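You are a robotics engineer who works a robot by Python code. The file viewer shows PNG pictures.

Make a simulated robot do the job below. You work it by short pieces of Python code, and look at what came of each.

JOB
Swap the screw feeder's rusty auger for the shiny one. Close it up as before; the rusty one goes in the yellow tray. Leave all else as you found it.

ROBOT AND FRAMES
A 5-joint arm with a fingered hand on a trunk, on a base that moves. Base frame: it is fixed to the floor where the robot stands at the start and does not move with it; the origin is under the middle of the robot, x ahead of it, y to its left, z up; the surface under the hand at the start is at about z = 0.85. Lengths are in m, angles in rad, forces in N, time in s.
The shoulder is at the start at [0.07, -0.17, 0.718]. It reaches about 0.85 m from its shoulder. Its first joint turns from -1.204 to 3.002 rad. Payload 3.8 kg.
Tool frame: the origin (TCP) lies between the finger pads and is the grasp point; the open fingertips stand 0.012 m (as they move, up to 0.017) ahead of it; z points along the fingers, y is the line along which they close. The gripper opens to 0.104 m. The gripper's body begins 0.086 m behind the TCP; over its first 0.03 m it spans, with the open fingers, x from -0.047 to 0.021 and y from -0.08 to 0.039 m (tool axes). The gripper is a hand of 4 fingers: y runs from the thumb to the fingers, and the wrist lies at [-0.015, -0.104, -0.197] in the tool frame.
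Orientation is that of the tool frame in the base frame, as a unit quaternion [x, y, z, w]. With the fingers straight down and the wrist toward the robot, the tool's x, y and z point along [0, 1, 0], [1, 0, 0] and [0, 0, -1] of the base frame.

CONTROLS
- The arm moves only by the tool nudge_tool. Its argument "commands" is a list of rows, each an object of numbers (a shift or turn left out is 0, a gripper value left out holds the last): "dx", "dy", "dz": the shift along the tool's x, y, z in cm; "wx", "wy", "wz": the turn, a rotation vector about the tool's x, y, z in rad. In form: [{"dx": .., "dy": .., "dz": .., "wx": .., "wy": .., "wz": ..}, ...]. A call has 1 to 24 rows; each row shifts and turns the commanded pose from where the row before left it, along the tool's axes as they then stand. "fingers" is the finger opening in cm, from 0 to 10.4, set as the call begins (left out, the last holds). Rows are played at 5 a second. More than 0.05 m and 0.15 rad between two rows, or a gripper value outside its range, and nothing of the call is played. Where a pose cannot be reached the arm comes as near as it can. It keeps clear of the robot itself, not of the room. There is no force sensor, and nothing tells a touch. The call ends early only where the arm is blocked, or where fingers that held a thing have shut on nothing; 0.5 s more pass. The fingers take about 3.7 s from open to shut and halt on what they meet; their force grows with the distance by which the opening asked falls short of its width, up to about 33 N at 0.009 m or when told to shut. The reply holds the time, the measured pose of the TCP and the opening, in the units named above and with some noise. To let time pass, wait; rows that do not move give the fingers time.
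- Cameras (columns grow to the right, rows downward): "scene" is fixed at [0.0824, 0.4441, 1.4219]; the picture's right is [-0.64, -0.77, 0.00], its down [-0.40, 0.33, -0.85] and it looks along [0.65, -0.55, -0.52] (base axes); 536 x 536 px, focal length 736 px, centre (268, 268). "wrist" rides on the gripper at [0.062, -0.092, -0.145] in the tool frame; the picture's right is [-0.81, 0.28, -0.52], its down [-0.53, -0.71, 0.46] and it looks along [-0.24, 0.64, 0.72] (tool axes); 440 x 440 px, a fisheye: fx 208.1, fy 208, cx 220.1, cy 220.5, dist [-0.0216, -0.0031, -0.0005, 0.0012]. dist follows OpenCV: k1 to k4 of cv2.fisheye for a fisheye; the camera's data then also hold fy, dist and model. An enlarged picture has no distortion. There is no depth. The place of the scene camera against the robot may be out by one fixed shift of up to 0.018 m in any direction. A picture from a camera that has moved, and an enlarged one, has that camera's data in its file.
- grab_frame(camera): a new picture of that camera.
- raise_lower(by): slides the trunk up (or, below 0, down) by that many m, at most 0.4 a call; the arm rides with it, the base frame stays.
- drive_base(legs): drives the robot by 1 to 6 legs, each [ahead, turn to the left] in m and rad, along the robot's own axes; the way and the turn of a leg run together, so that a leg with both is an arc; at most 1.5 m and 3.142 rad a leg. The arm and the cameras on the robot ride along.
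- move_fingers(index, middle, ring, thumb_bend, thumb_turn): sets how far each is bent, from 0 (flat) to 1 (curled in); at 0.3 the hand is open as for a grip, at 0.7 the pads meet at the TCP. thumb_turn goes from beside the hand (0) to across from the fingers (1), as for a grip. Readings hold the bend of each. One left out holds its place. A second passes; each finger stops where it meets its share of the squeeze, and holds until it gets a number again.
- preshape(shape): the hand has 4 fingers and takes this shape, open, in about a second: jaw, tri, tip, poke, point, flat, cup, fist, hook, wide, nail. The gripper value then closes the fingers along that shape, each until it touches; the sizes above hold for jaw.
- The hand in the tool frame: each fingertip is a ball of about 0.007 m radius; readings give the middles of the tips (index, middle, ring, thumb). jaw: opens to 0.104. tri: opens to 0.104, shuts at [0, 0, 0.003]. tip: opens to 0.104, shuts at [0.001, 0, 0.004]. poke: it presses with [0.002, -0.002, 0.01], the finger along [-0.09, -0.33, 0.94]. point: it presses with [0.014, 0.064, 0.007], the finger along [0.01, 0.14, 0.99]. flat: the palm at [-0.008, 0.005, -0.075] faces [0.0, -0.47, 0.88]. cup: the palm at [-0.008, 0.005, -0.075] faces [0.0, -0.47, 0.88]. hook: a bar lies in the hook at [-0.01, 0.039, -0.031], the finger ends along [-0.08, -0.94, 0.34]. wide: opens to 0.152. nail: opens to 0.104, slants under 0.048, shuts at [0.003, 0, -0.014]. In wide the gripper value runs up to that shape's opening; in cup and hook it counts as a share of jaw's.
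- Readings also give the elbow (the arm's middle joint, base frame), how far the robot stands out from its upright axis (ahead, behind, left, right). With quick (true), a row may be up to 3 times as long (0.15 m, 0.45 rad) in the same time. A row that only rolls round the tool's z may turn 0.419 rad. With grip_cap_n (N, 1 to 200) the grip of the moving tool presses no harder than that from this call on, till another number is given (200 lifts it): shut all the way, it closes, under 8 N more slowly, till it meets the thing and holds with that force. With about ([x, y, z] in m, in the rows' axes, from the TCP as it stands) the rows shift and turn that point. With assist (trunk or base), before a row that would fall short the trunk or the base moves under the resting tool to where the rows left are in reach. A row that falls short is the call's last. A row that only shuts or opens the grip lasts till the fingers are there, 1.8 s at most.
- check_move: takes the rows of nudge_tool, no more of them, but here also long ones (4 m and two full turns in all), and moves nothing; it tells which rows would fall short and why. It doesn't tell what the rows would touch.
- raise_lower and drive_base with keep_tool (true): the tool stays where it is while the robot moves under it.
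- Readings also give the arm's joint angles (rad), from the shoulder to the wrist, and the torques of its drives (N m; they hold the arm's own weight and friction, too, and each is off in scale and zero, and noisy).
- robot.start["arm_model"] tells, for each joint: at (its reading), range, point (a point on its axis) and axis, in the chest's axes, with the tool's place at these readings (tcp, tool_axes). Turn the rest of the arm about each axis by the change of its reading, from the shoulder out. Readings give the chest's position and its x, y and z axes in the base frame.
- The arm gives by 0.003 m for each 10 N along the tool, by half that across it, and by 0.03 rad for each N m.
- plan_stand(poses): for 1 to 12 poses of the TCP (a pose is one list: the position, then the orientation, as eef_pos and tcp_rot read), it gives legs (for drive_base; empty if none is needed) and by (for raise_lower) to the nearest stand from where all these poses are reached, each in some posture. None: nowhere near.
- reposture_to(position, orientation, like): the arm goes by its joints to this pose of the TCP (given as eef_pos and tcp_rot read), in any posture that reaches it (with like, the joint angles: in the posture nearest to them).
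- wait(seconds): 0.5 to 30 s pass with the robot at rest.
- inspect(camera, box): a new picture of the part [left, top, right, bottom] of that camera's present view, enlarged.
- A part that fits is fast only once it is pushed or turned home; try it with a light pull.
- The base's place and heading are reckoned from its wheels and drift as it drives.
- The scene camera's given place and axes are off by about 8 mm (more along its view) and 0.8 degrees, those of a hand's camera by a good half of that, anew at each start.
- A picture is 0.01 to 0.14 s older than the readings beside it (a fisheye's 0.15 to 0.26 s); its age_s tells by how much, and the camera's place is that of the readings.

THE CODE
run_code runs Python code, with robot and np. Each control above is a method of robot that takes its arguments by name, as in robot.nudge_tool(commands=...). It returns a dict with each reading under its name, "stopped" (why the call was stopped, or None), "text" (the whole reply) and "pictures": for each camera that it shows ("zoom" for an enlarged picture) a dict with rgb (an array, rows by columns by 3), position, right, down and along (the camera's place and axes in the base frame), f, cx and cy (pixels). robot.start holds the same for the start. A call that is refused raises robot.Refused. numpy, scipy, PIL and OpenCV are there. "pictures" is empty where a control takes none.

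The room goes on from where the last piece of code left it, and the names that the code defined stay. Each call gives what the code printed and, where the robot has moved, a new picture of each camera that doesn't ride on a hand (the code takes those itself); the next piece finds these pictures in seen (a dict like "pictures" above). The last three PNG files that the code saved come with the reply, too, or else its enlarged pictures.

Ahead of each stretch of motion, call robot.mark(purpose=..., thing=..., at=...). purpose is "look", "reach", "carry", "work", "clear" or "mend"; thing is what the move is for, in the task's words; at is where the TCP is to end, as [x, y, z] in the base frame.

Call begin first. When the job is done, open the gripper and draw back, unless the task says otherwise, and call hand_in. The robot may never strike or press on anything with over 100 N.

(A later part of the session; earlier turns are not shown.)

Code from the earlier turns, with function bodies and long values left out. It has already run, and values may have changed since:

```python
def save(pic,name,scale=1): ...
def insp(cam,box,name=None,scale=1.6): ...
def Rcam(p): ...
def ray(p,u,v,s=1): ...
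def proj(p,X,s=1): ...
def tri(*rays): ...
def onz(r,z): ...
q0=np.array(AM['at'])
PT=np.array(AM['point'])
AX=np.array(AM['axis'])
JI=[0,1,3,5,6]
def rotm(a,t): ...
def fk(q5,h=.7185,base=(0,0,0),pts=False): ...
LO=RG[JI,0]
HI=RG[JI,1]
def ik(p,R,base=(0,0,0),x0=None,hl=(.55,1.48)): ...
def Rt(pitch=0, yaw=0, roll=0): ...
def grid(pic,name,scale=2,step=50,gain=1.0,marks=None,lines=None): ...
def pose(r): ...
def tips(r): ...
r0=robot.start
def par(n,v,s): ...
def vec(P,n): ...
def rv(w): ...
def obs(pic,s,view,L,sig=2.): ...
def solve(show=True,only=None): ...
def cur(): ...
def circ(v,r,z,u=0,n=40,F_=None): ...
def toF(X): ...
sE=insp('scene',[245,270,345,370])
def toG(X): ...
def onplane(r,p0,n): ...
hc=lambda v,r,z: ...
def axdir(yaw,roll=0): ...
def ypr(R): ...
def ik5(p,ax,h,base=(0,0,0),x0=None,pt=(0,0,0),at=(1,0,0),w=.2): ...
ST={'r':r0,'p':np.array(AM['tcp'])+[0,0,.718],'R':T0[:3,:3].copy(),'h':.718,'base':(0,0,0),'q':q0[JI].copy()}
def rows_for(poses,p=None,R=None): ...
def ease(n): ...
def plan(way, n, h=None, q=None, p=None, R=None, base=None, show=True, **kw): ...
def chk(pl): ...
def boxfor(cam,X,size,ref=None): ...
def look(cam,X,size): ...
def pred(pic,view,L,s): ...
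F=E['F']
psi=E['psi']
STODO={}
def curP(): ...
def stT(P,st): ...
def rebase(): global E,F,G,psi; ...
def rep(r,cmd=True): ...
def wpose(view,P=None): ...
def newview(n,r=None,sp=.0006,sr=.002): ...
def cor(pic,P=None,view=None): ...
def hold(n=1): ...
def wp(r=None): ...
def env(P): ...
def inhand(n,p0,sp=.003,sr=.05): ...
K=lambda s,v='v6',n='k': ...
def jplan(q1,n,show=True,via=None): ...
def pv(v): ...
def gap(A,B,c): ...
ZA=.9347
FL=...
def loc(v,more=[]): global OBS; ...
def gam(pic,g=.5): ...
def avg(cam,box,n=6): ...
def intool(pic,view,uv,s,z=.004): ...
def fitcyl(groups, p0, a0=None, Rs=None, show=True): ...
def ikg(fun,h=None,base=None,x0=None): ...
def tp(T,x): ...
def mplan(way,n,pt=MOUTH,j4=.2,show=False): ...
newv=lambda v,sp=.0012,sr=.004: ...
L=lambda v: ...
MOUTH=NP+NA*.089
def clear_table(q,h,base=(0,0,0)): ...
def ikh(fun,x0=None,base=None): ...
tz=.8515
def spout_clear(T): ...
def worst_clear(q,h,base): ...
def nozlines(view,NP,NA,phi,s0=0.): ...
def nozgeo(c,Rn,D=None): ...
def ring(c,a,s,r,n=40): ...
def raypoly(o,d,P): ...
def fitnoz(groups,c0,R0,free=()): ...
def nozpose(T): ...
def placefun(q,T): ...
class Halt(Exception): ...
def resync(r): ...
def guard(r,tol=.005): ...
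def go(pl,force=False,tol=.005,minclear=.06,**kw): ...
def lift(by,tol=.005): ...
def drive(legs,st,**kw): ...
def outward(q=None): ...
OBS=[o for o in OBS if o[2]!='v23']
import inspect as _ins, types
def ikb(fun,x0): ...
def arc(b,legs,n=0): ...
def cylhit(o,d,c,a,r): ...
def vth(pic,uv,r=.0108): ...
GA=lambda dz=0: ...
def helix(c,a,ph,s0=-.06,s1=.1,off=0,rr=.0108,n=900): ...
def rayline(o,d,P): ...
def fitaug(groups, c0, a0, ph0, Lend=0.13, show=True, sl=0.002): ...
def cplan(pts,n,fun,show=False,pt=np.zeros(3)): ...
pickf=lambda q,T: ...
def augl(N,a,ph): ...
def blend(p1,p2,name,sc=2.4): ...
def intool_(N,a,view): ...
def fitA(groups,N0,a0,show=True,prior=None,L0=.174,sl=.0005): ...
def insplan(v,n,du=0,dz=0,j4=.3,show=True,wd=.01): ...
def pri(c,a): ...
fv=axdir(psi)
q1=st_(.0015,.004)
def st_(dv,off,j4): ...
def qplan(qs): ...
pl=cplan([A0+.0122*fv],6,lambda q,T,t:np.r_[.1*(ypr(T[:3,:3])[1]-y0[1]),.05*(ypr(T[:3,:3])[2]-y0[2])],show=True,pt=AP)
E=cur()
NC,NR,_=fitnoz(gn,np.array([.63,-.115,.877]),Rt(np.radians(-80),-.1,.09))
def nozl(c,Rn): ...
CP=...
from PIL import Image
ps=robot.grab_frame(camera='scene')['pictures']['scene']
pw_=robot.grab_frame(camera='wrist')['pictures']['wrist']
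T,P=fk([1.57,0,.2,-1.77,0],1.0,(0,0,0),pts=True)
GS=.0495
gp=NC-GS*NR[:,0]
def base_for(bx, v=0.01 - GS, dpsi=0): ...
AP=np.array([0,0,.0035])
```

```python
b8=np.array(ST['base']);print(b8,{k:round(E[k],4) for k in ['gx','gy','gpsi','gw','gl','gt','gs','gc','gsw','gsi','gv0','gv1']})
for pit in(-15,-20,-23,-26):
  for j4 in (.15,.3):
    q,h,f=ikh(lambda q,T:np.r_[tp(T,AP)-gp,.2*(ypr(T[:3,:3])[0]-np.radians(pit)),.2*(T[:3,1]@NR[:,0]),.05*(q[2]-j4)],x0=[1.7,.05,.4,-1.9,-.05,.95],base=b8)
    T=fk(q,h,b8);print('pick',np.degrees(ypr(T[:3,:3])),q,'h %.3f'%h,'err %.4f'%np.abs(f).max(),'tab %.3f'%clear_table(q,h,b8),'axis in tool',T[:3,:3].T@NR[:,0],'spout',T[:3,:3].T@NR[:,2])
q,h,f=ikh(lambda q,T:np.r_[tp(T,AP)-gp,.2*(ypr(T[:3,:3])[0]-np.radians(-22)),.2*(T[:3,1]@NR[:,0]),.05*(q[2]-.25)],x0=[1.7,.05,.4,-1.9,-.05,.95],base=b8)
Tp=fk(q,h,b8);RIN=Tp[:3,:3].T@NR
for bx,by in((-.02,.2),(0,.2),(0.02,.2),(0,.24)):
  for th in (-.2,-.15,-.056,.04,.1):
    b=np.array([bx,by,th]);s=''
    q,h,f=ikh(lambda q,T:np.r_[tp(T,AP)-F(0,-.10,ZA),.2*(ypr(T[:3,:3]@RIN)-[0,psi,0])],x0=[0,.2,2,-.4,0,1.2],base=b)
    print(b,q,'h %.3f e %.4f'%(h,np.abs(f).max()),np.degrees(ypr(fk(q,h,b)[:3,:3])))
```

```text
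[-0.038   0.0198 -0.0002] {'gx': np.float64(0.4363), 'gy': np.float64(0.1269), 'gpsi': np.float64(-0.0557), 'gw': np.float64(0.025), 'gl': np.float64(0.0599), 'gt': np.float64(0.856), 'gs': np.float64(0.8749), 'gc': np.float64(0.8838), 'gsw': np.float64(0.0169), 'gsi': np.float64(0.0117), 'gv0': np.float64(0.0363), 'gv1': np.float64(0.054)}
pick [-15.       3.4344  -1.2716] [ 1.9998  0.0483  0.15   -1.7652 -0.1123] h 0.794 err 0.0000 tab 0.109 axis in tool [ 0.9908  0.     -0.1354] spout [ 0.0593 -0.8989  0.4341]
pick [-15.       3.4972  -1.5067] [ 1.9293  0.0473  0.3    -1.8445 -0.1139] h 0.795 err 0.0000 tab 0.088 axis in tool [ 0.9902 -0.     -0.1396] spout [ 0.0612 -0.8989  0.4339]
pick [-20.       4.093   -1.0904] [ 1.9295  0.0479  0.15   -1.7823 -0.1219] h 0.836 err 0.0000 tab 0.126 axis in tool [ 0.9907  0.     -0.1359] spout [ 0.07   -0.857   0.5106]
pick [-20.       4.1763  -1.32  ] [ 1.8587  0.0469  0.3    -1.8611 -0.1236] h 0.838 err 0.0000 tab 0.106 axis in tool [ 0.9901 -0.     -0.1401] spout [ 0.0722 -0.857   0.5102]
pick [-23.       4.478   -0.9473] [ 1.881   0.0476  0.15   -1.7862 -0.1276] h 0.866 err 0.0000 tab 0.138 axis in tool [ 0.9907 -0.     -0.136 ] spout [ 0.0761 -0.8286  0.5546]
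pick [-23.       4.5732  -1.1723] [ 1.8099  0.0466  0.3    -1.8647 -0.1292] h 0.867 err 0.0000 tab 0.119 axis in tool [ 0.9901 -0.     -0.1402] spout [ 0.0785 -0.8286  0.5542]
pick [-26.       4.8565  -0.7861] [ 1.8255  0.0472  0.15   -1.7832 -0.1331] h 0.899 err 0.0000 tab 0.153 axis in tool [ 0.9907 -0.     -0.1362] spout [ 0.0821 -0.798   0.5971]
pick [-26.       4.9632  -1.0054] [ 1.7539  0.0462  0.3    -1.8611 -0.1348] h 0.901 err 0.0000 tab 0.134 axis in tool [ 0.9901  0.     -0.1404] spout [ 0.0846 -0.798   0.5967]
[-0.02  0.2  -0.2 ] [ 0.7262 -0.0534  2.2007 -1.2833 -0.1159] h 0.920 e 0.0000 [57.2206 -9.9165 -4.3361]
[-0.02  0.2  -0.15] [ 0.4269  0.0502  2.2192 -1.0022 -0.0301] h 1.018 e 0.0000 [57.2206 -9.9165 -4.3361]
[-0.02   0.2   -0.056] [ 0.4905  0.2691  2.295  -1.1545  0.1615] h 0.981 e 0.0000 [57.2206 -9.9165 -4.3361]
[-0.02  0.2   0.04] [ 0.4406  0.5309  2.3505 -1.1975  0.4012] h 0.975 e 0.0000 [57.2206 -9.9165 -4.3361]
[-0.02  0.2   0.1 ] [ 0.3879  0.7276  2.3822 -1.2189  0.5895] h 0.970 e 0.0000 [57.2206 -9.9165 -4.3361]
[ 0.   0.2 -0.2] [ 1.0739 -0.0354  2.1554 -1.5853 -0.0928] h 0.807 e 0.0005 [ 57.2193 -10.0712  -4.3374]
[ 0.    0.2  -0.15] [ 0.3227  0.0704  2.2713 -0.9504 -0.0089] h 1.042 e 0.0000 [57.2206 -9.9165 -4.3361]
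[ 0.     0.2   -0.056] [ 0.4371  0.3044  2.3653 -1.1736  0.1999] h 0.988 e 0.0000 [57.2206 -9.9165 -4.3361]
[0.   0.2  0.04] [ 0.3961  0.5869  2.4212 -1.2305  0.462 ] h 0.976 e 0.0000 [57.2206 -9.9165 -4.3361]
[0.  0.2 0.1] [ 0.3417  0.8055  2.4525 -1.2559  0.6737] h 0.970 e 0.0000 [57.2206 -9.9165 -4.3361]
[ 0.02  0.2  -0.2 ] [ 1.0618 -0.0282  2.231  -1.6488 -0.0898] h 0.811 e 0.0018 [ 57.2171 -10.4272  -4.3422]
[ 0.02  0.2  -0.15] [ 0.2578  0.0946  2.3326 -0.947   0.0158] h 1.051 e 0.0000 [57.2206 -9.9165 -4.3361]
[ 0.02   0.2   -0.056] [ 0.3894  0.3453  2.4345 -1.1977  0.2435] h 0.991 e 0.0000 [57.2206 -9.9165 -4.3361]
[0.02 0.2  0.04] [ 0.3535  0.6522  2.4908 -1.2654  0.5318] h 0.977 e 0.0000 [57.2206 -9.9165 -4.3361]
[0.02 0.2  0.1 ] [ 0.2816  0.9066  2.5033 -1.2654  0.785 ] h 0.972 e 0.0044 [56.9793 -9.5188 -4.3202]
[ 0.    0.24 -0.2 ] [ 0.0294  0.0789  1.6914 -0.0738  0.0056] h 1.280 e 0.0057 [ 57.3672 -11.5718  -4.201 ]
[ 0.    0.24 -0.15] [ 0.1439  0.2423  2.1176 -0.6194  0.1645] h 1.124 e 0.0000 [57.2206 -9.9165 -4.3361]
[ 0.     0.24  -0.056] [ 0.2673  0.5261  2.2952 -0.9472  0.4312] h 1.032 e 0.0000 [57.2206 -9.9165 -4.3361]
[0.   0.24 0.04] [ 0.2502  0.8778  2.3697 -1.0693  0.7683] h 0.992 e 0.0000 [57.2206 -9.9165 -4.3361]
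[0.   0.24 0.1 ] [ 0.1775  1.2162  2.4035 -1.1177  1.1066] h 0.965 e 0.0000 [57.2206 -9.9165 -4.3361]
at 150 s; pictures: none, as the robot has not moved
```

```python
print(STODO)
robot.mark(purpose='clear',thing='shiny auger',at=[float(x) for x in pose(ST['r'])[0]+[0,0,.157]])
r=lift(.157);newview('v68',r)
s68=avg('scene',boxfor('scene',F(0,-.025,ZA),90));w68=look('wrist',F(0,-.025,ZA),100)
L=[ring(F(0,-.061,.9328),fv,0,.002),ring(F(0,-.061,.9328),fv,.005,.0048)]
grid(cor(s68),'a.png',2,gain=1.4,lines=L,marks=pred(s68,'v68',FL,2));grid(cor(w68),'b.png',2.4,gain=1.3,lines=L,marks=pred(w68,'v68',FL,2.4))
grid(cor(sE),'c.png',2,gain=1.4,lines=L)
```

```text
{'b1': array([-0.0001,  0.0001,  0.016 ]), 'b2': array([ 0.0004,  0.0001, -0.0258]), 'b3': array([-0.0473,  0.0015, -0.0236]), 'b4': array([-0.1762,  0.0139, -0.1916]), 'b5': array([-0.1759,  0.0135,  0.0971]), 'b6': array([-0.1759,  0.0132,  0.277 ]), 'b7': array([-0.1752,  0.0141,  0.1445]), 'b8': array([-0.0357,  0.0177, -0.0028])}
t 152.3 stop None | tcp [0.5753 0.0104 1.0934] F [-0.0002 -0.0272  1.0934] pyr [ 1.3  -3.47  2.55] | err mm [ 0.2  0.4 -0.3] deg [ 0.2   0.43 -0.52]
   q [ 2.255 -0.232  0.204 -1.785  0.307] chest [-0.0363, 0.018, 0.8584] h 0.857 gap 0.0445 tq [15.18  2.46  0.91  5.96 -0.03  0.46 -0.02]
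[('F(-pw,pb,pz)', 476, 788), ('F(-pw,-pb,pz)', 660, 699), ('F(pw,pb,pz)', -4, 407), ('F(pw,-pb,pz)', 176, 328), ('F(pi,-pb,pz)', 268, 399), ('F(-pi,-pb,pz)', 558, 621), ('F(-pi,pb,pz)', 375, 708), ('F(-pw,pb,bz)', 477, 1083), ('F(-pw,-pb,bz)', 658, 992)]
[('F(-pw,pb,pz)', 326, 547), ('F(-pw,-pb,pz)', 451, 603), ('F(pw,pb,pz)', 550, 145), ('F(pw,-pb,pz)', 652, 198), ('F(pi,-pb,pz)', 617, 268), ('F(-pi,-pb,pz)', 497, 509), ('F(-pi,pb,pz)', 378, 455), ('F(-pw,pb,bz)', 294, 581), ('F(-pw,-pb,bz)', 408, 631)]
at 152 s; pictures: scene, a.png, b.png, c.png
```

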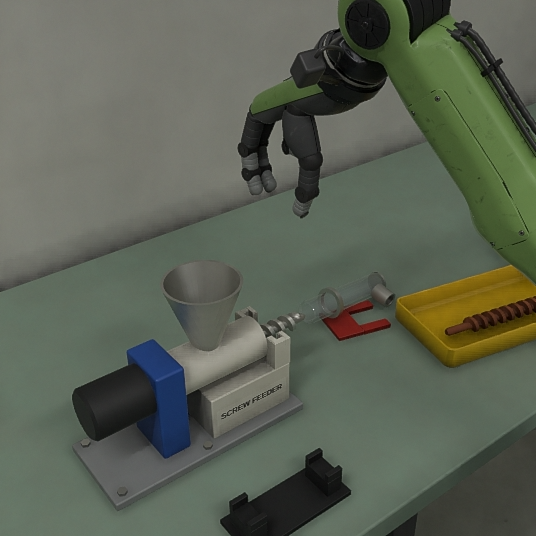

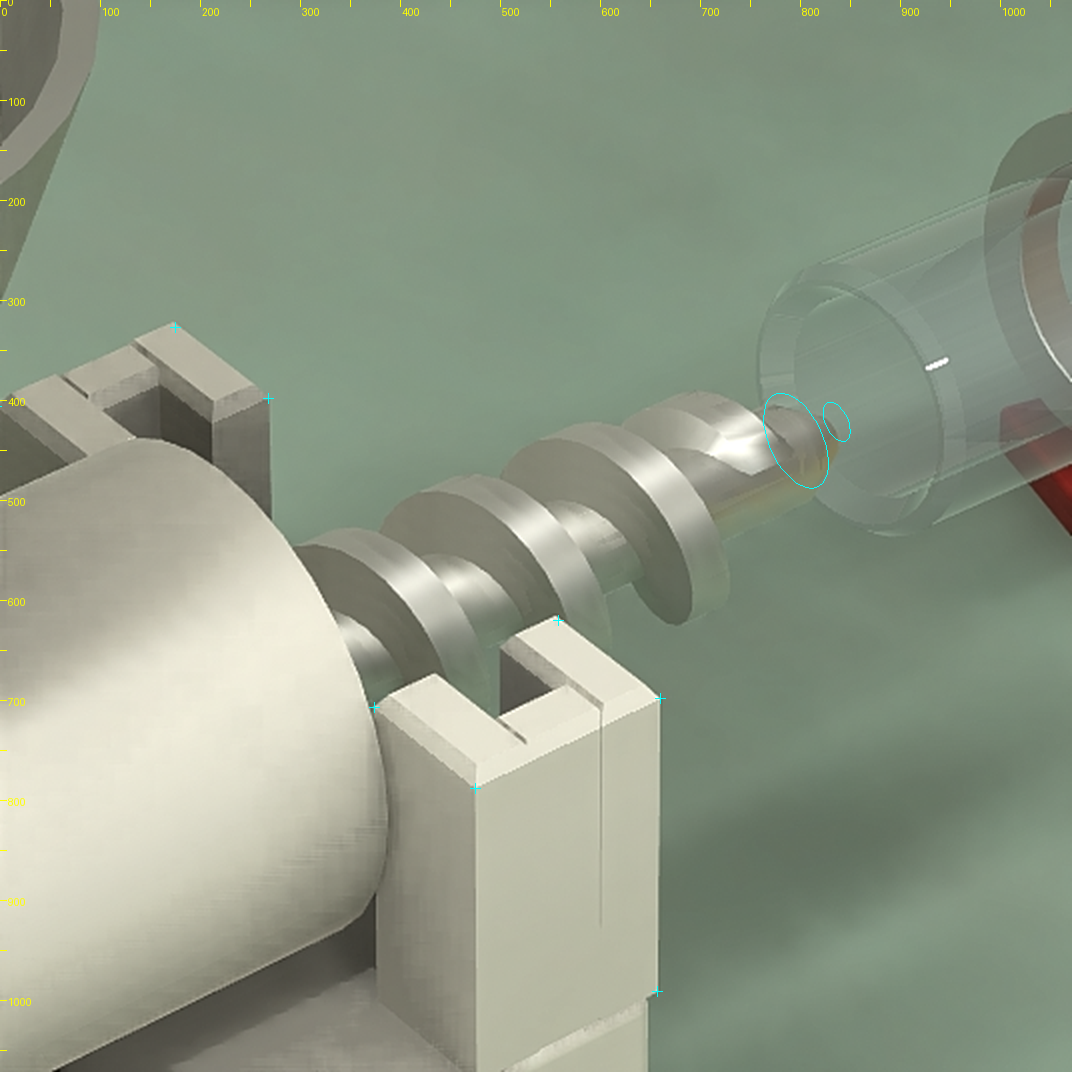

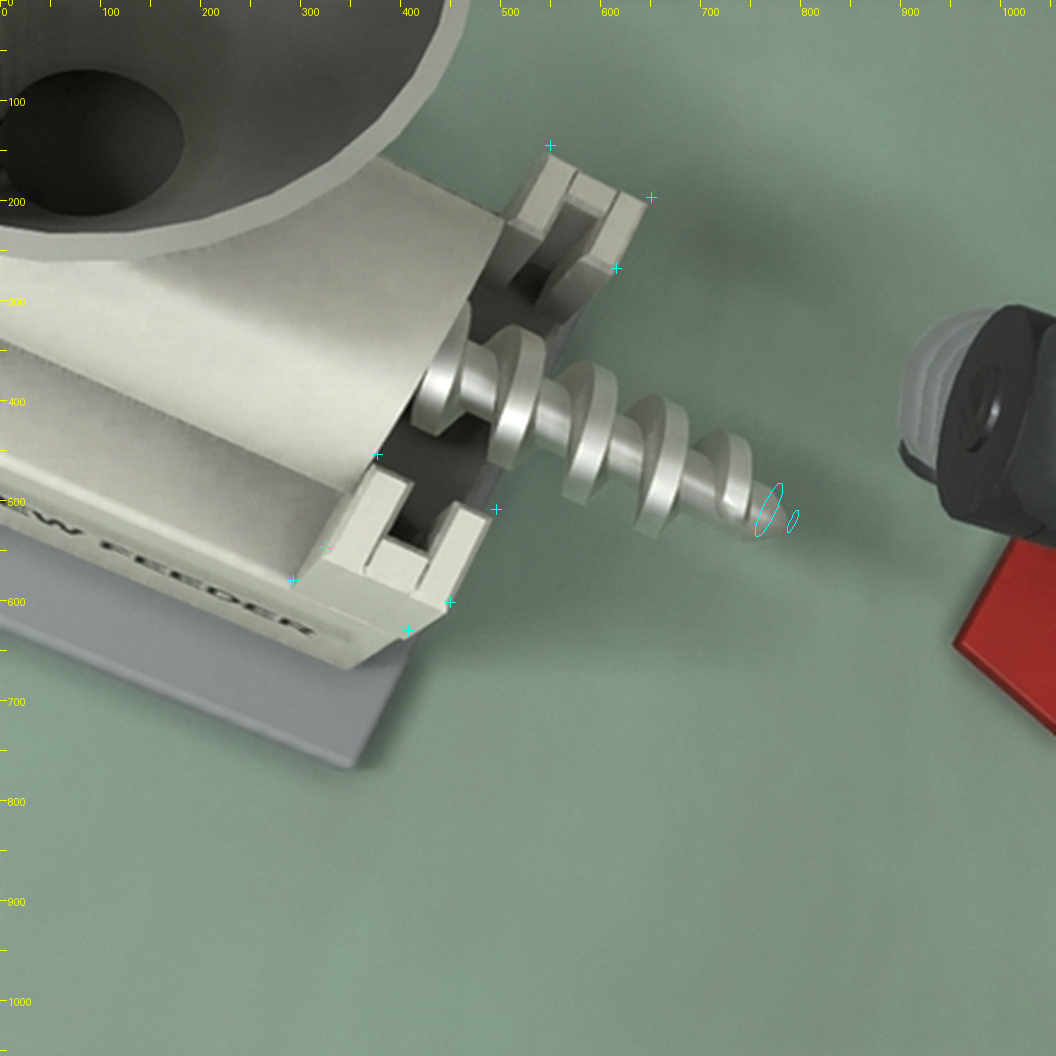

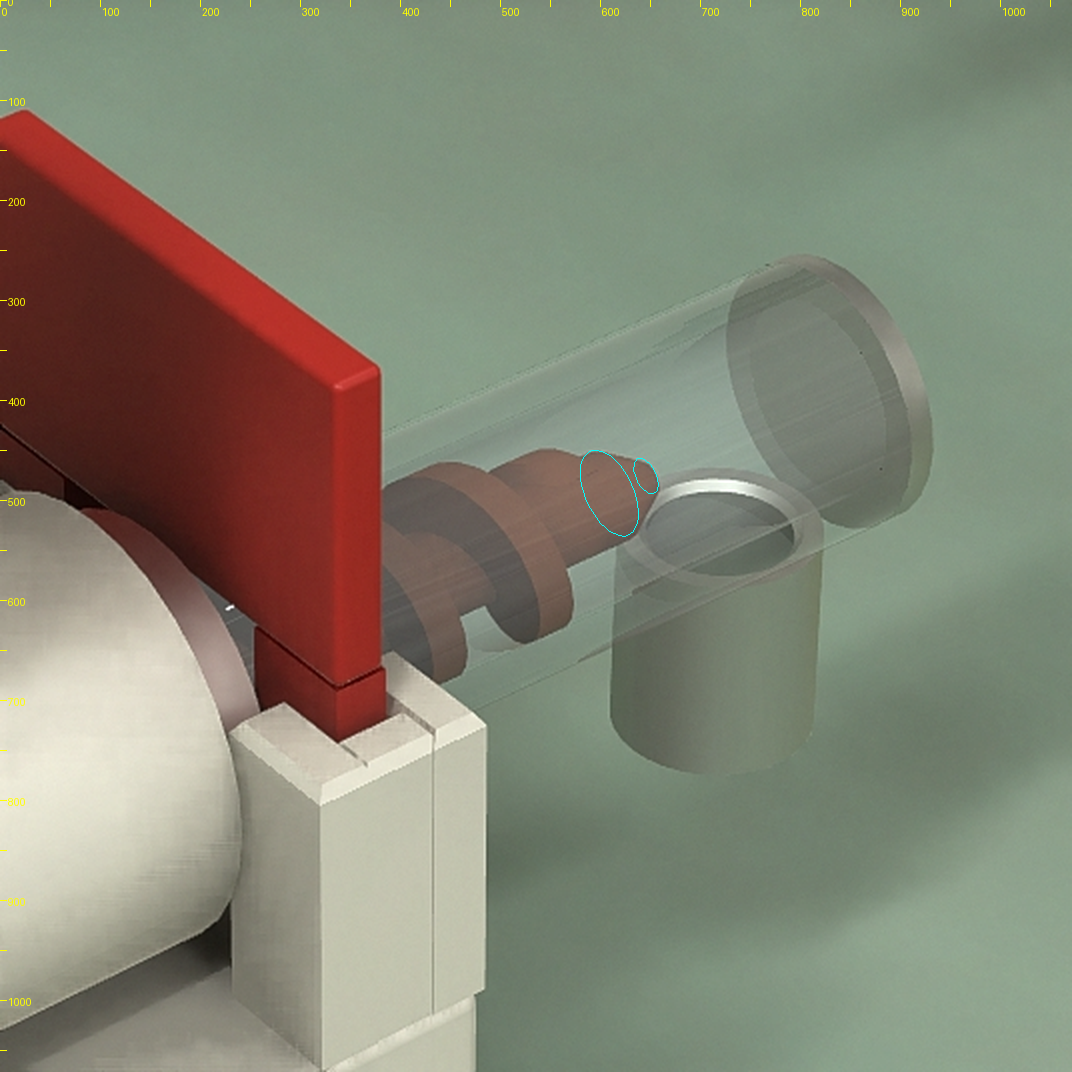

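```python
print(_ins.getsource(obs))
wf68=robot.grab_frame(camera='wrist')['pictures']['wrist'];grid(cor(wf68),'a.png',2.4,gain=1.3,lines=nozl(NC,NR))
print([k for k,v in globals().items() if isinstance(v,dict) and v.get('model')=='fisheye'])
print(r0['text'][:1500] if 'text' in r0 else r0.keys())
Image.fromarray(robot.start['pictures']['wrist']['rgb']).resize((1056,1056),Image.LANCZOS).save('b.png')
```

```text
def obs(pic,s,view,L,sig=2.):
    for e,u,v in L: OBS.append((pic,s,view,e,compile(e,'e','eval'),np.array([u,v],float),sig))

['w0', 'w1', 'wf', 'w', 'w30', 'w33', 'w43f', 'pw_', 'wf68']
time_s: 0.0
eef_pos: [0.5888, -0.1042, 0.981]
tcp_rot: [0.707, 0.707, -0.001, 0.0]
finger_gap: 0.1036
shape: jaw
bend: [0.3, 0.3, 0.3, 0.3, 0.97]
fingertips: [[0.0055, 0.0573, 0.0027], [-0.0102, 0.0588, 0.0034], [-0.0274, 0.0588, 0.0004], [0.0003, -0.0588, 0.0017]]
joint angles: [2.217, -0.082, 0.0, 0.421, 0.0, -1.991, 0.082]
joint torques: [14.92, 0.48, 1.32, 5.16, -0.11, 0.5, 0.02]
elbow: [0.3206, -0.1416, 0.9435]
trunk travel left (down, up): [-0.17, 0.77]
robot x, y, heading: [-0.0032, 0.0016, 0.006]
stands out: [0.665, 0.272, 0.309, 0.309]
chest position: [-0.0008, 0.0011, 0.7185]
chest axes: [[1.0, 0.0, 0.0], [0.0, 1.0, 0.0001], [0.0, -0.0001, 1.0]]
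at 152 s; pictures: a.png, b.png
```

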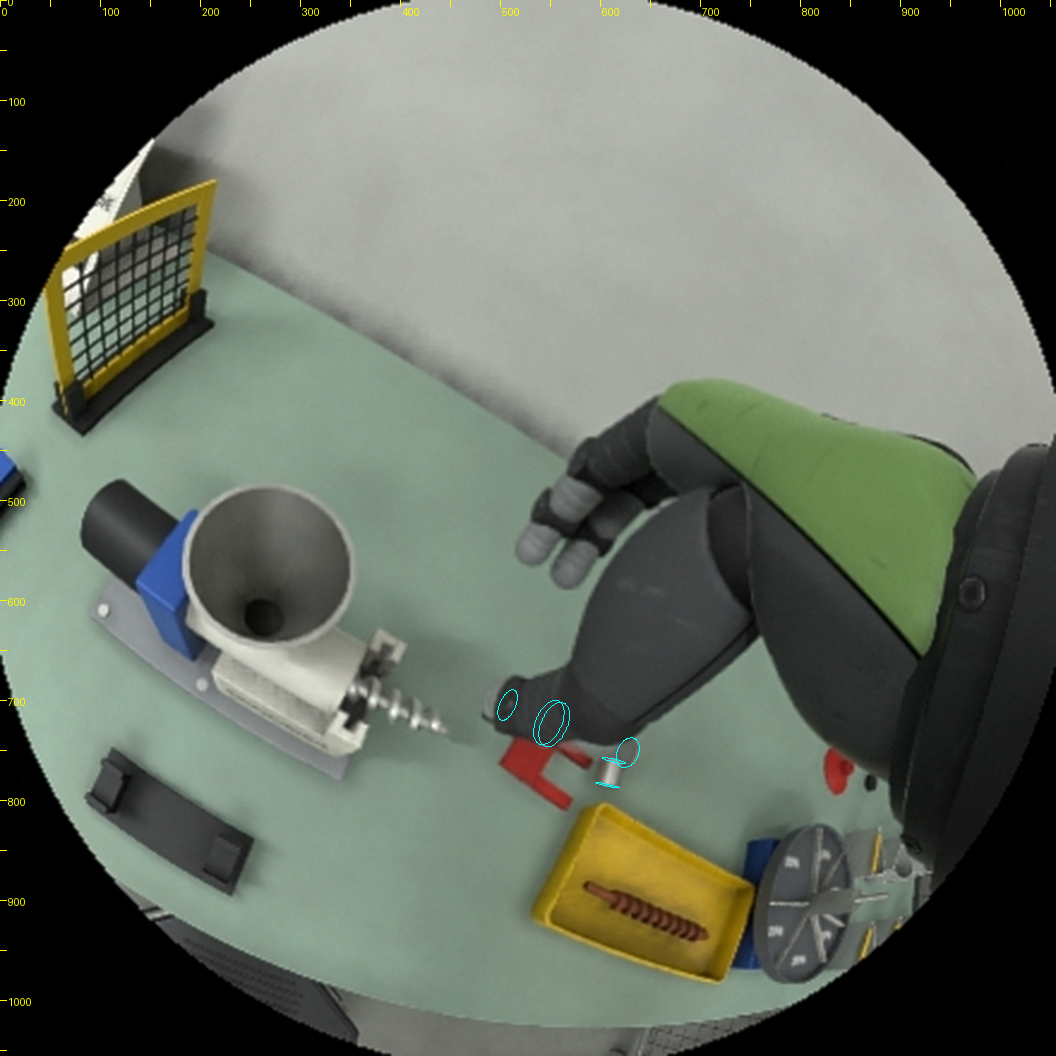

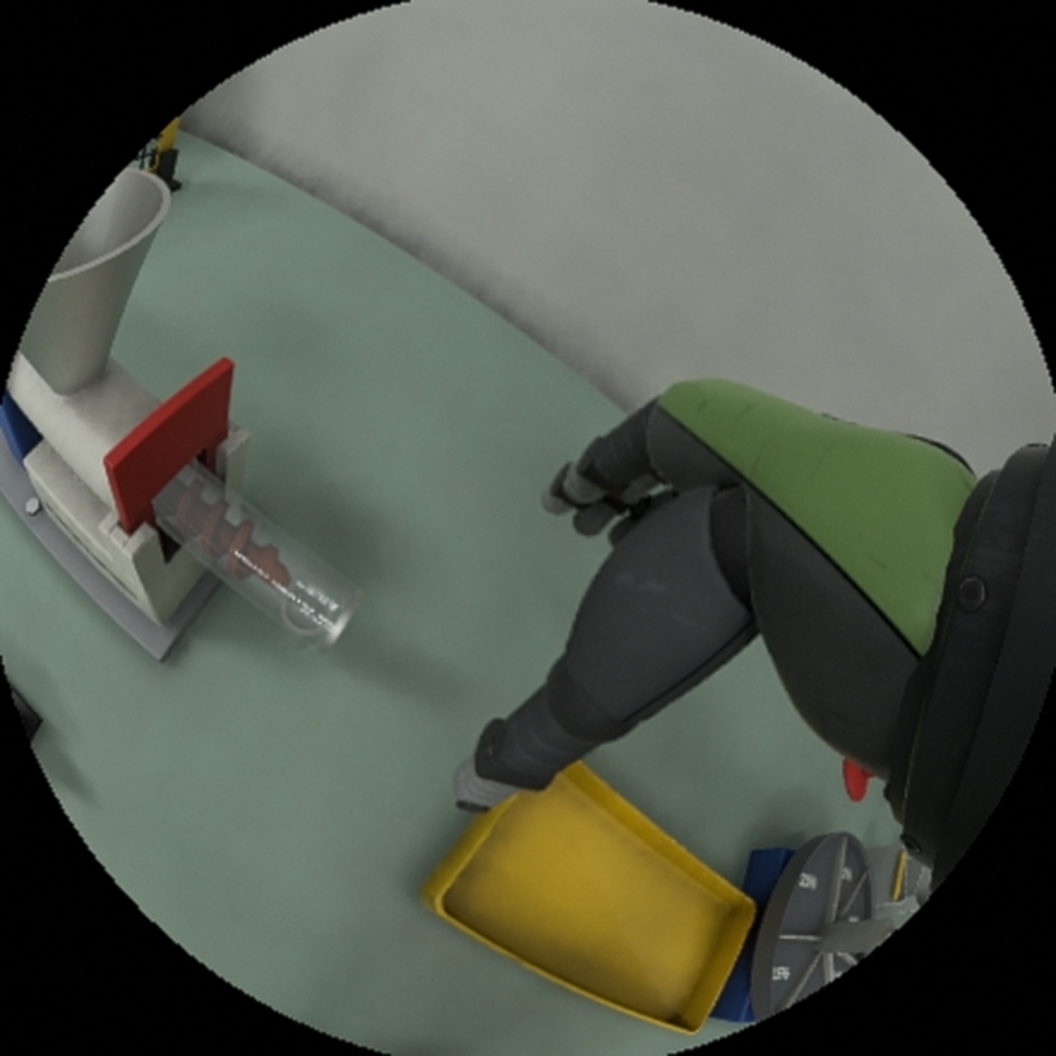

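```python
c=cor(wf68)
for uv,z in (((358,1035),0),((83,433),tz),((213,325),tz),((25,482),tz),((75,317),tz),((625,1050),0)): print(uv,onz(ray(c,*uv,2.4),z))
for k,n in (('w30','a.png'),('w43f','b.png'),('wf','c.png')):
    p=globals()[k];print(k,p['position'],p['along'])
    Ls=[[[x,y,0] for y in np.linspace(-.8,.8,40)] for x in (.2,.3,.4)]+[[[x,y,0] for x in np.linspace(.2,.4,5)] for y in (-.6,-.3,0,.3,.6)]
    grid(gam(p,.7),n,2.4,gain=1.1,lines=Ls)
```

```text
(358, 1035) [-0.05   -0.3039  0.    ]
(83, 433) [0.666  0.3793 0.8515]
(213, 325) [0.8674 0.3683 0.8515]
(25, 482) [0.5916 0.3949 0.8515]
(75, 317) [0.7763 0.5342 0.8515]
(625, 1050) [-0.0607 -1.1178  0.    ]
w30 [ 0.3931 -0.2375  1.0492] [ 0.5883 -0.3884 -0.7092]
w43f [0.414  0.1636 1.0708] [ 0.3723 -0.2326 -0.8985]
wf [ 0.5113 -0.0975  0.9935] [ 0.7434 -0.234  -0.6267]
at 152 s; pictures: a.png, b.png, c.png
```

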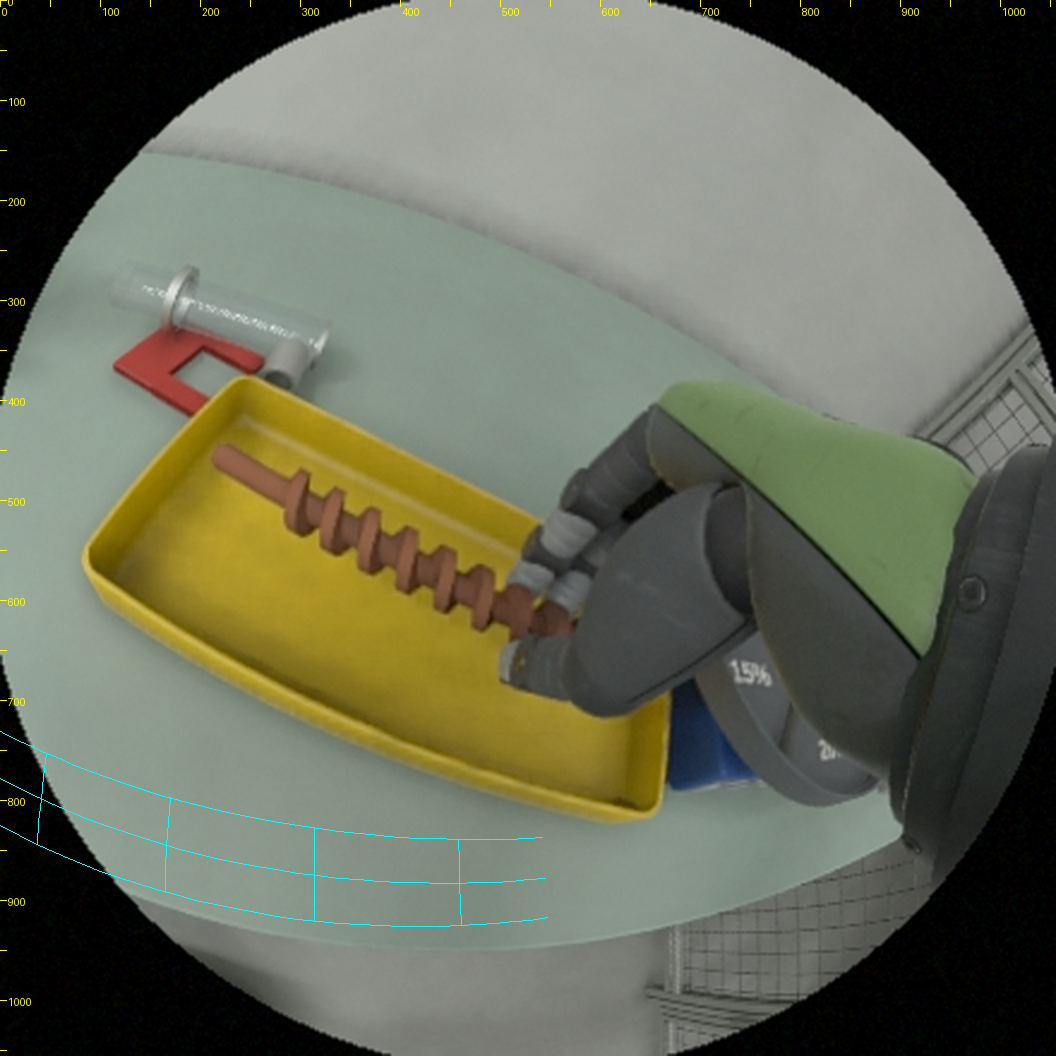

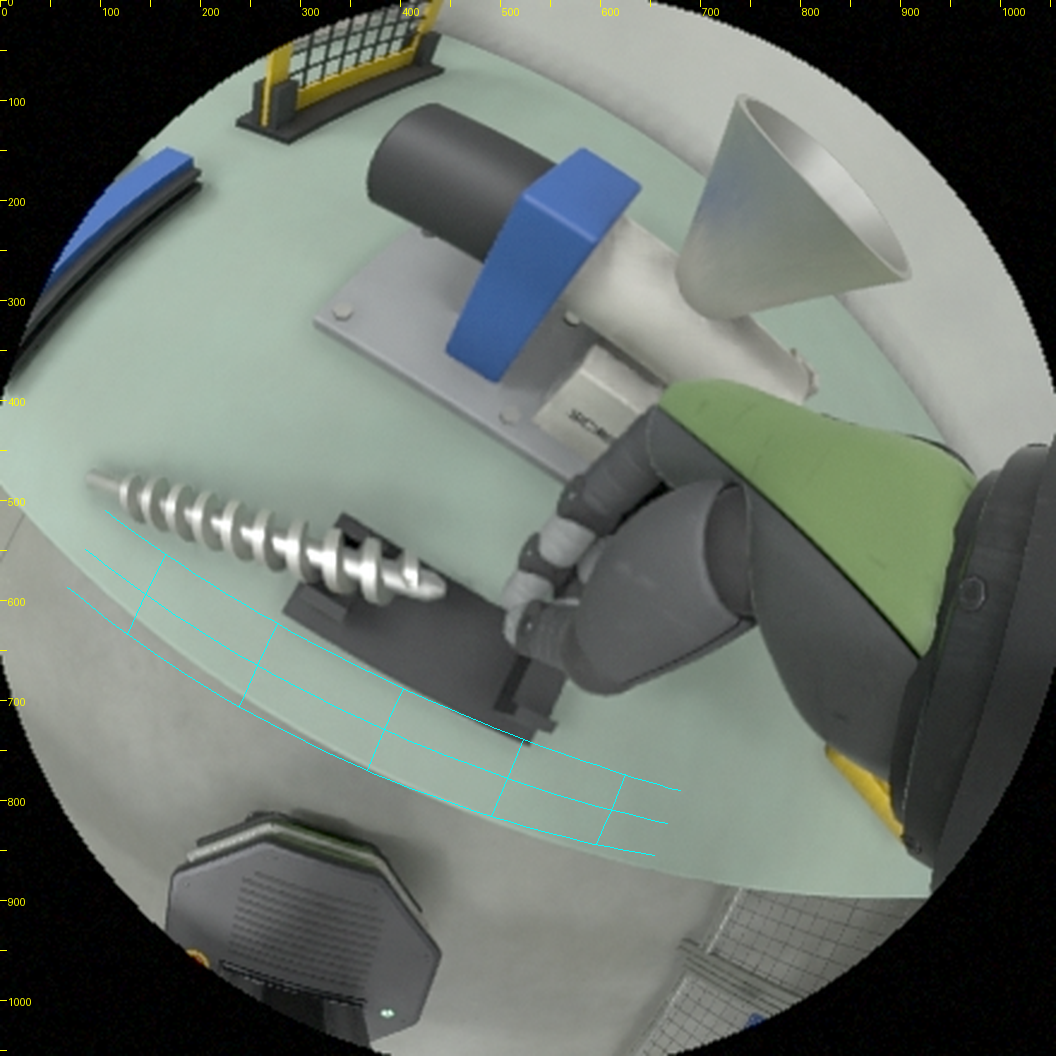

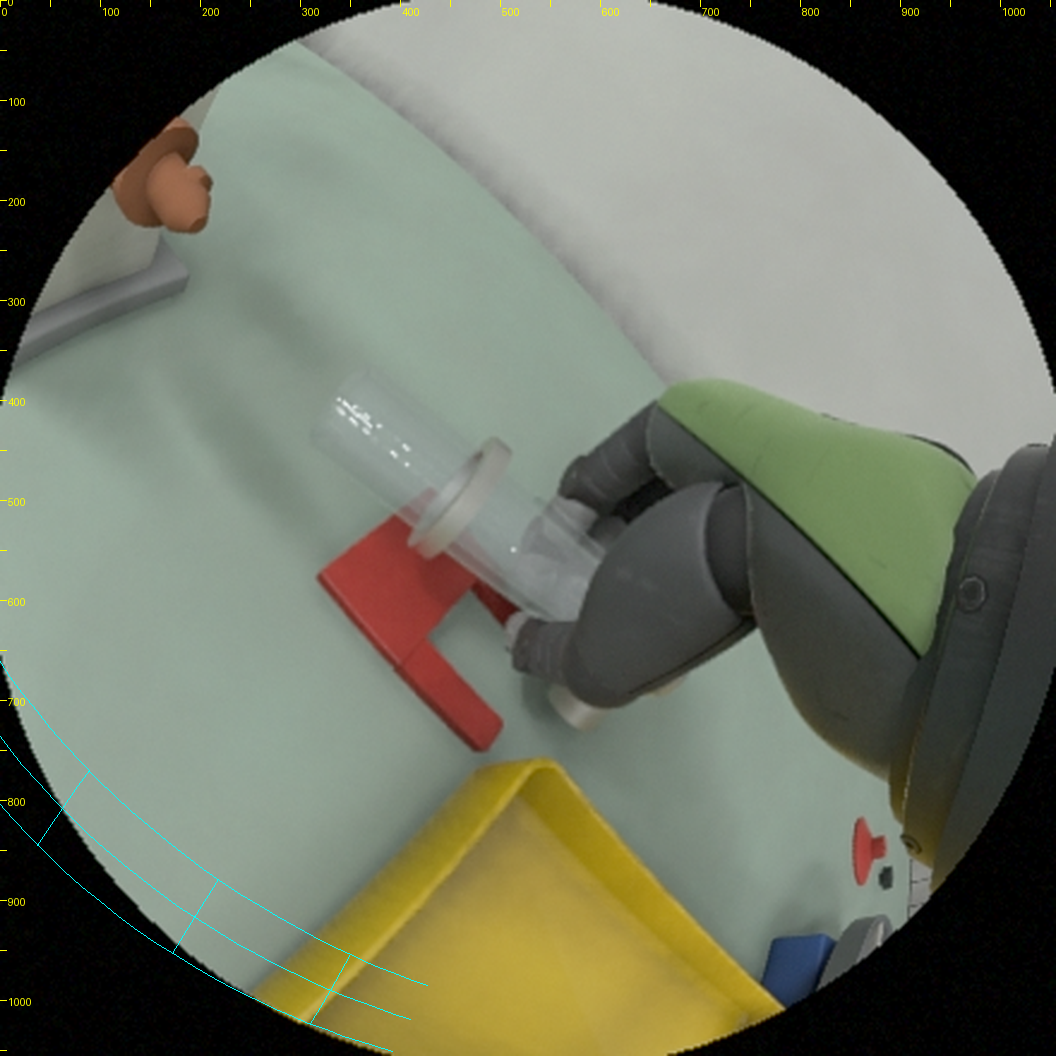

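```python
obs(w68,2.4,'v68',[('F(-pw,pb,pz)',321,555),('F(-pw,-pb,pz)',446,611),('F(pw,pb,pz)',547,152),('F(pw,-pb,pz)',648,205),('F(pi,-pb,pz)',613,275),('F(-pi,-pb,pz)',492,517),('F(-pi,pb,pz)',373,463)])
loc('v68')
GS=.046;gp=NC-GS*NR[:,0]
def pickq(d,q0_,j4=.25,y=0,pit=None):
    return ikg(lambda q,T:np.r_[tp(T,[0,y,d])-gp,.2*(T[:3,1]@NR[:,0]),.05*(q[2]-j4) if pit is None else .2*(ypr(T[:3,:3])[0]-np.radians(pit))],x0=q0_)[0]
q=np.array([1.85,.05,.25,-1.8,-.1])
for d in(.0035,.015,.035,.06,.1):
    q=pickq(d,q);T=fk(q,ST['h'],ST['base']);print(d,q,T[:3,3],np.degrees(ypr(T[:3,:3])))
q1=pickq(.035,q);pl=jplan(q1,11);chk(pl)
```

```text
Traceback (most recent call last):
  File "code164", line 2, in <module>
    loc('v68')
    ~~~^^^^^^^
  File "code33", line 8, in loc
    try: solve(only=pv(v)+ps(ST['st'])+more)
                          ~~^^^^^^^^^^
TypeError: 'dict' object is not callable
at 152 s; pictures: none, as the robot has not moved
```

```python
ps=lambda s:[s+'x',s+'y',s+'t']
loc('v68')
GS=.046;gp=NC-GS*NR[:,0]
def pickq(d,q0_,j4=.25,y=0,pit=None):
    return ikg(lambda q,T:np.r_[tp(T,[0,y,d])-gp,.2*(T[:3,1]@NR[:,0]),.05*(q[2]-j4) if pit is None else .2*(ypr(T[:3,:3])[0]-np.radians(pit))],x0=q0_)[0]
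q=np.array([1.85,.05,.25,-1.8,-.1])
for d in(.0035,.015,.035,.06,.1):
    q=pickq(d,q);T=fk(q,ST['h'],ST['base']);print(d,q,T[:3,3],np.degrees(ypr(T[:3,:3])))
q1=pickq(.035,q);pl=jplan(q1,11);chk(pl)
```

```text
b8x=-0.0023±0.0001; b8y=0.0019±0.0009; b8t=0.0028±0.0016
rms 0.4639475873939624
true tcp F [ 0.0008 -0.0272  1.0937] [ 1.3779 -3.4434  2.5567] cmd F [-0.0004 -0.0277  1.0937] [ 1.7341 -2.9177  2.3792]
0.0035 [ 1.8504  0.0414  0.25   -1.8408 -0.1212] [ 0.6306 -0.1633  0.8744] [-22.1726   4.4319  -1.1349]
0.015 [ 1.8676  0.0405  0.25   -1.8222 -0.1167] [ 0.6344 -0.1627  0.8852] [-20.121    4.1782  -1.2753]
0.035 [ 1.8981  0.0392  0.25   -1.7951 -0.1093] [ 0.6394 -0.1619  0.9046] [-16.8271   3.7481  -1.4492]
0.06 [ 1.9368  0.0379  0.25   -1.7691 -0.1006] [ 0.6428 -0.1611  0.9295] [-13.1179   3.2399  -1.5675]
0.1 [ 2.0002  0.0366  0.25   -1.7417 -0.0882] [ 0.6429 -0.1601  0.9701] [-7.9106  2.5062 -1.5935]
  [0.5813 0.0004 1.0845] [ 0.7 -2.6  2.1] [ 2.2256 -0.2155  0.2333 -1.8002  0.2735] tab 0.225
  [ 0.5893 -0.0126  1.0715] [-0.7 -2.2  1.7] [ 2.1987 -0.1946  0.2347 -1.7998  0.2421] tab 0.218
  [ 0.5983 -0.0284  1.0554] [-2.5 -1.6  1.2] [ 2.1663 -0.1694  0.2363 -1.7993  0.2043] tab 0.210
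  [ 0.6074 -0.0462  1.0367] [-4.4 -1.   0.7] [ 2.1301 -0.1412  0.2382 -1.7987  0.1619] tab 0.200
  [ 0.6159 -0.0653  1.016 ] [-6.4 -0.2  0.2] [ 2.0914 -0.1112  0.2401 -1.7981  0.1167] tab 0.190
  [ 0.6234 -0.0849  0.9943] [-8.5  0.5 -0.2] [ 2.052  -0.0805  0.2422 -1.7975  0.0707] tab 0.179
  [ 0.6294 -0.1041  0.9724] [-10.6   1.3  -0.6] [ 2.0134 -0.0505  0.2441 -1.7969  0.0255] tab 0.168
  [ 0.6338 -0.1223  0.9515] [-12.6   2.1  -0.9] [ 1.9771 -0.0223  0.246  -1.7963 -0.0169] tab 0.158
  [ 0.6368 -0.1385  0.9324] [-14.3   2.7  -1.2] [ 1.9448  0.0029  0.2476 -1.7958 -0.0547] tab 0.149
  [ 0.6385 -0.152   0.9165] [-15.8   3.3  -1.3] [ 1.9179  0.0238  0.249  -1.7954 -0.0861] tab 0.141
  [ 0.6394 -0.1619  0.9046] [-16.8   3.7  -1.4] [ 1.8981  0.0392  0.25   -1.7951 -0.1093] tab 0.135
every row is in reach
fingertips at the last pose, as now bent (base frame): [[0.665, -0.154, 0.89], [0.666, -0.171, 0.891], [0.65, -0.188, 0.958], [0.61, -0.166, 0.909]]
at 152 s; pictures: scene
```

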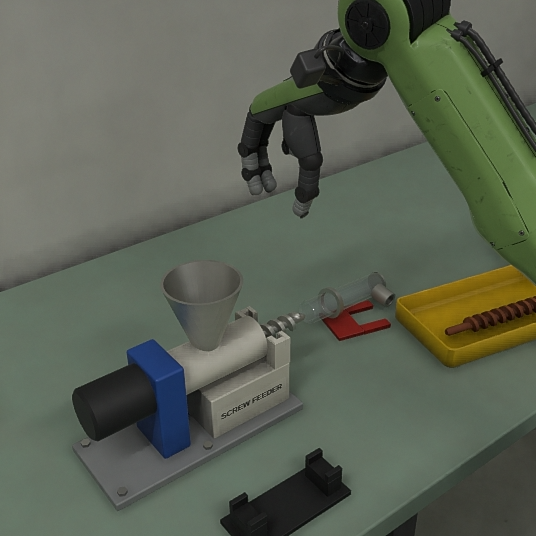

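```python
robot.mark(purpose='reach',thing='clear nozzle',at=[0.631,-0.163,0.874])
r=go(pl,fingers=4.05);newview('v69',r)
print(r['fingertips'])
s69=avg('scene',boxfor('scene',gp+[0,.015,.01],110));w69=look('wrist',gp+[0,.04,0],150)
TP_=[tp(fk(ST['q'],ST['h'],ST['base']),x) for x in np.array(r['fingertips'])[[0,1,3]]]
grid(cor(s69),'a.png',2,gain=1.5,lines=nozl(NC,NR),marks=TP_+list(CP.values()));grid(cor(w69),'b.png',2.4,gain=1.3,lines=nozl(NC,NR),marks=TP_+list(CP.values()))
```

```text
t 155.6 stop None | tcp [ 0.639  -0.1613  0.9014] F [ 0.073  -0.1951  0.9014] pyr [-17.05   3.48  -1.39] | err mm [-0.3  0.6 -3.2] deg [ 0.05  0.22 -0.27]
   q [ 1.838  0.038  0.372 -1.861 -0.101] chest [-0.0359, 0.0179, 0.8584] h 0.857 gap 0.0403 tq [19.46 -0.11  0.87  6.4  -0.1   0.21 -0.08]
   elbow clear 0.117
[[0.009, 0.0275, 0.004], [-0.0082, 0.0264, 0.004], [-0.0246, -0.0075, -0.0551], [0.0005, -0.0281, 0.003]]
at 156 s; pictures: scene, a.png, b.png
```

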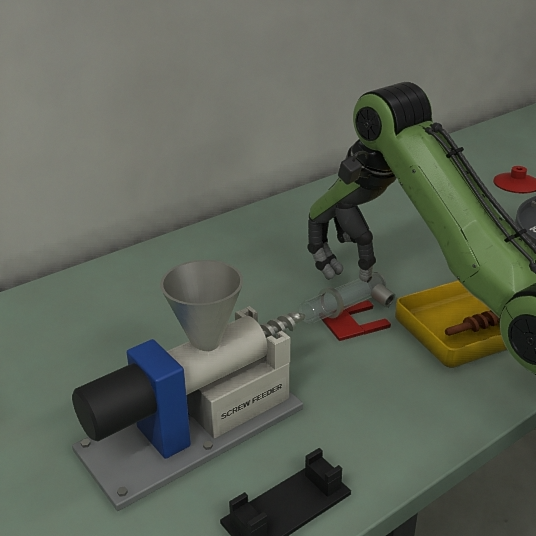

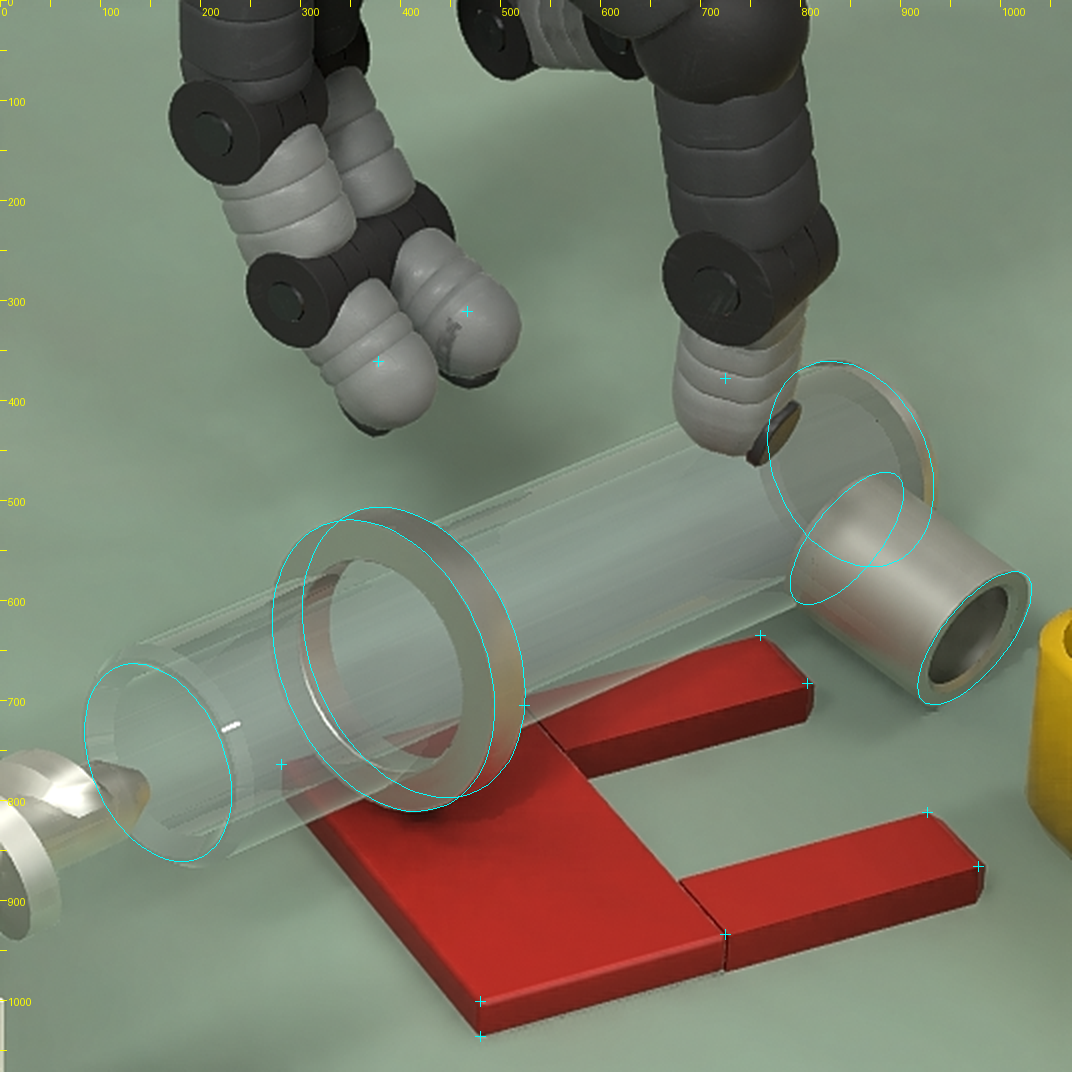

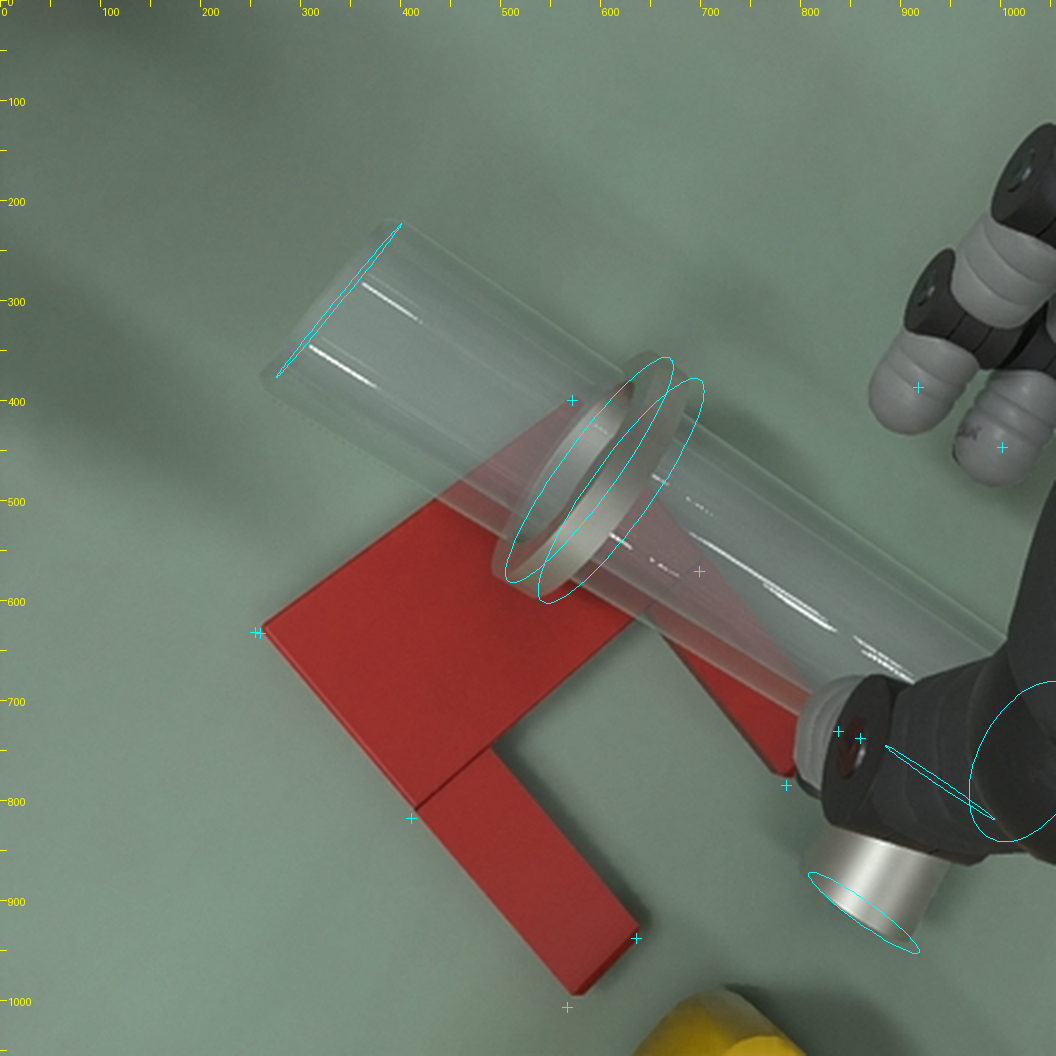

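```python
print([(o[2],o[3],o[5],o[6]) for o in OBS if 'TIP' in o[3]][-6:])
print({k:round(E[k],4) for k in ['ft0','ft1','ft2','th0','th1','th2','cw','ct','ci','zb','zt','ll','kb']})
rr=robot.grab_frame(camera='scene');print({k:rr.get(k) for k in ('time_s','eef_pos','joint angles')})
grid(gam(w69,1.5),'b.png',2.4,gain=2.3)
```

```text
[('v57', 'TIP("v57",3)', array([465., 703.]), 10), ('v58', 'TIP("v58",3)', array([437., 740.]), 12), ('v59', 'TIP("v59",3)', array([555., 697.]), 10), ('v63', 'TIP("v63",0)', array([241., 517.]), 10), ('v63', 'TIP("v63",1)', array([403., 471.]), 10), ('v63', 'TIP("v63",3)', array([612., 738.]), 10)]
{'ft0': np.float64(-0.0003), 'ft1': np.float64(0.0007), 'ft2': np.float64(-0.0001), 'th0': np.float64(0.0004), 'th1': np.float64(-0.0013), 'th2': np.float64(-0.0005), 'cw': np.float64(0.029), 'ct': np.float64(0.0029), 'ci': np.float64(0.0157), 'zb': np.float64(0.9518), 'zt': np.float64(0.9875), 'll': np.float64(0.0375), 'kb': np.float64(0.0904)}
{'time_s': None, 'eef_pos': None, 'joint angles': None}
at 156 s; pictures: b.png
```

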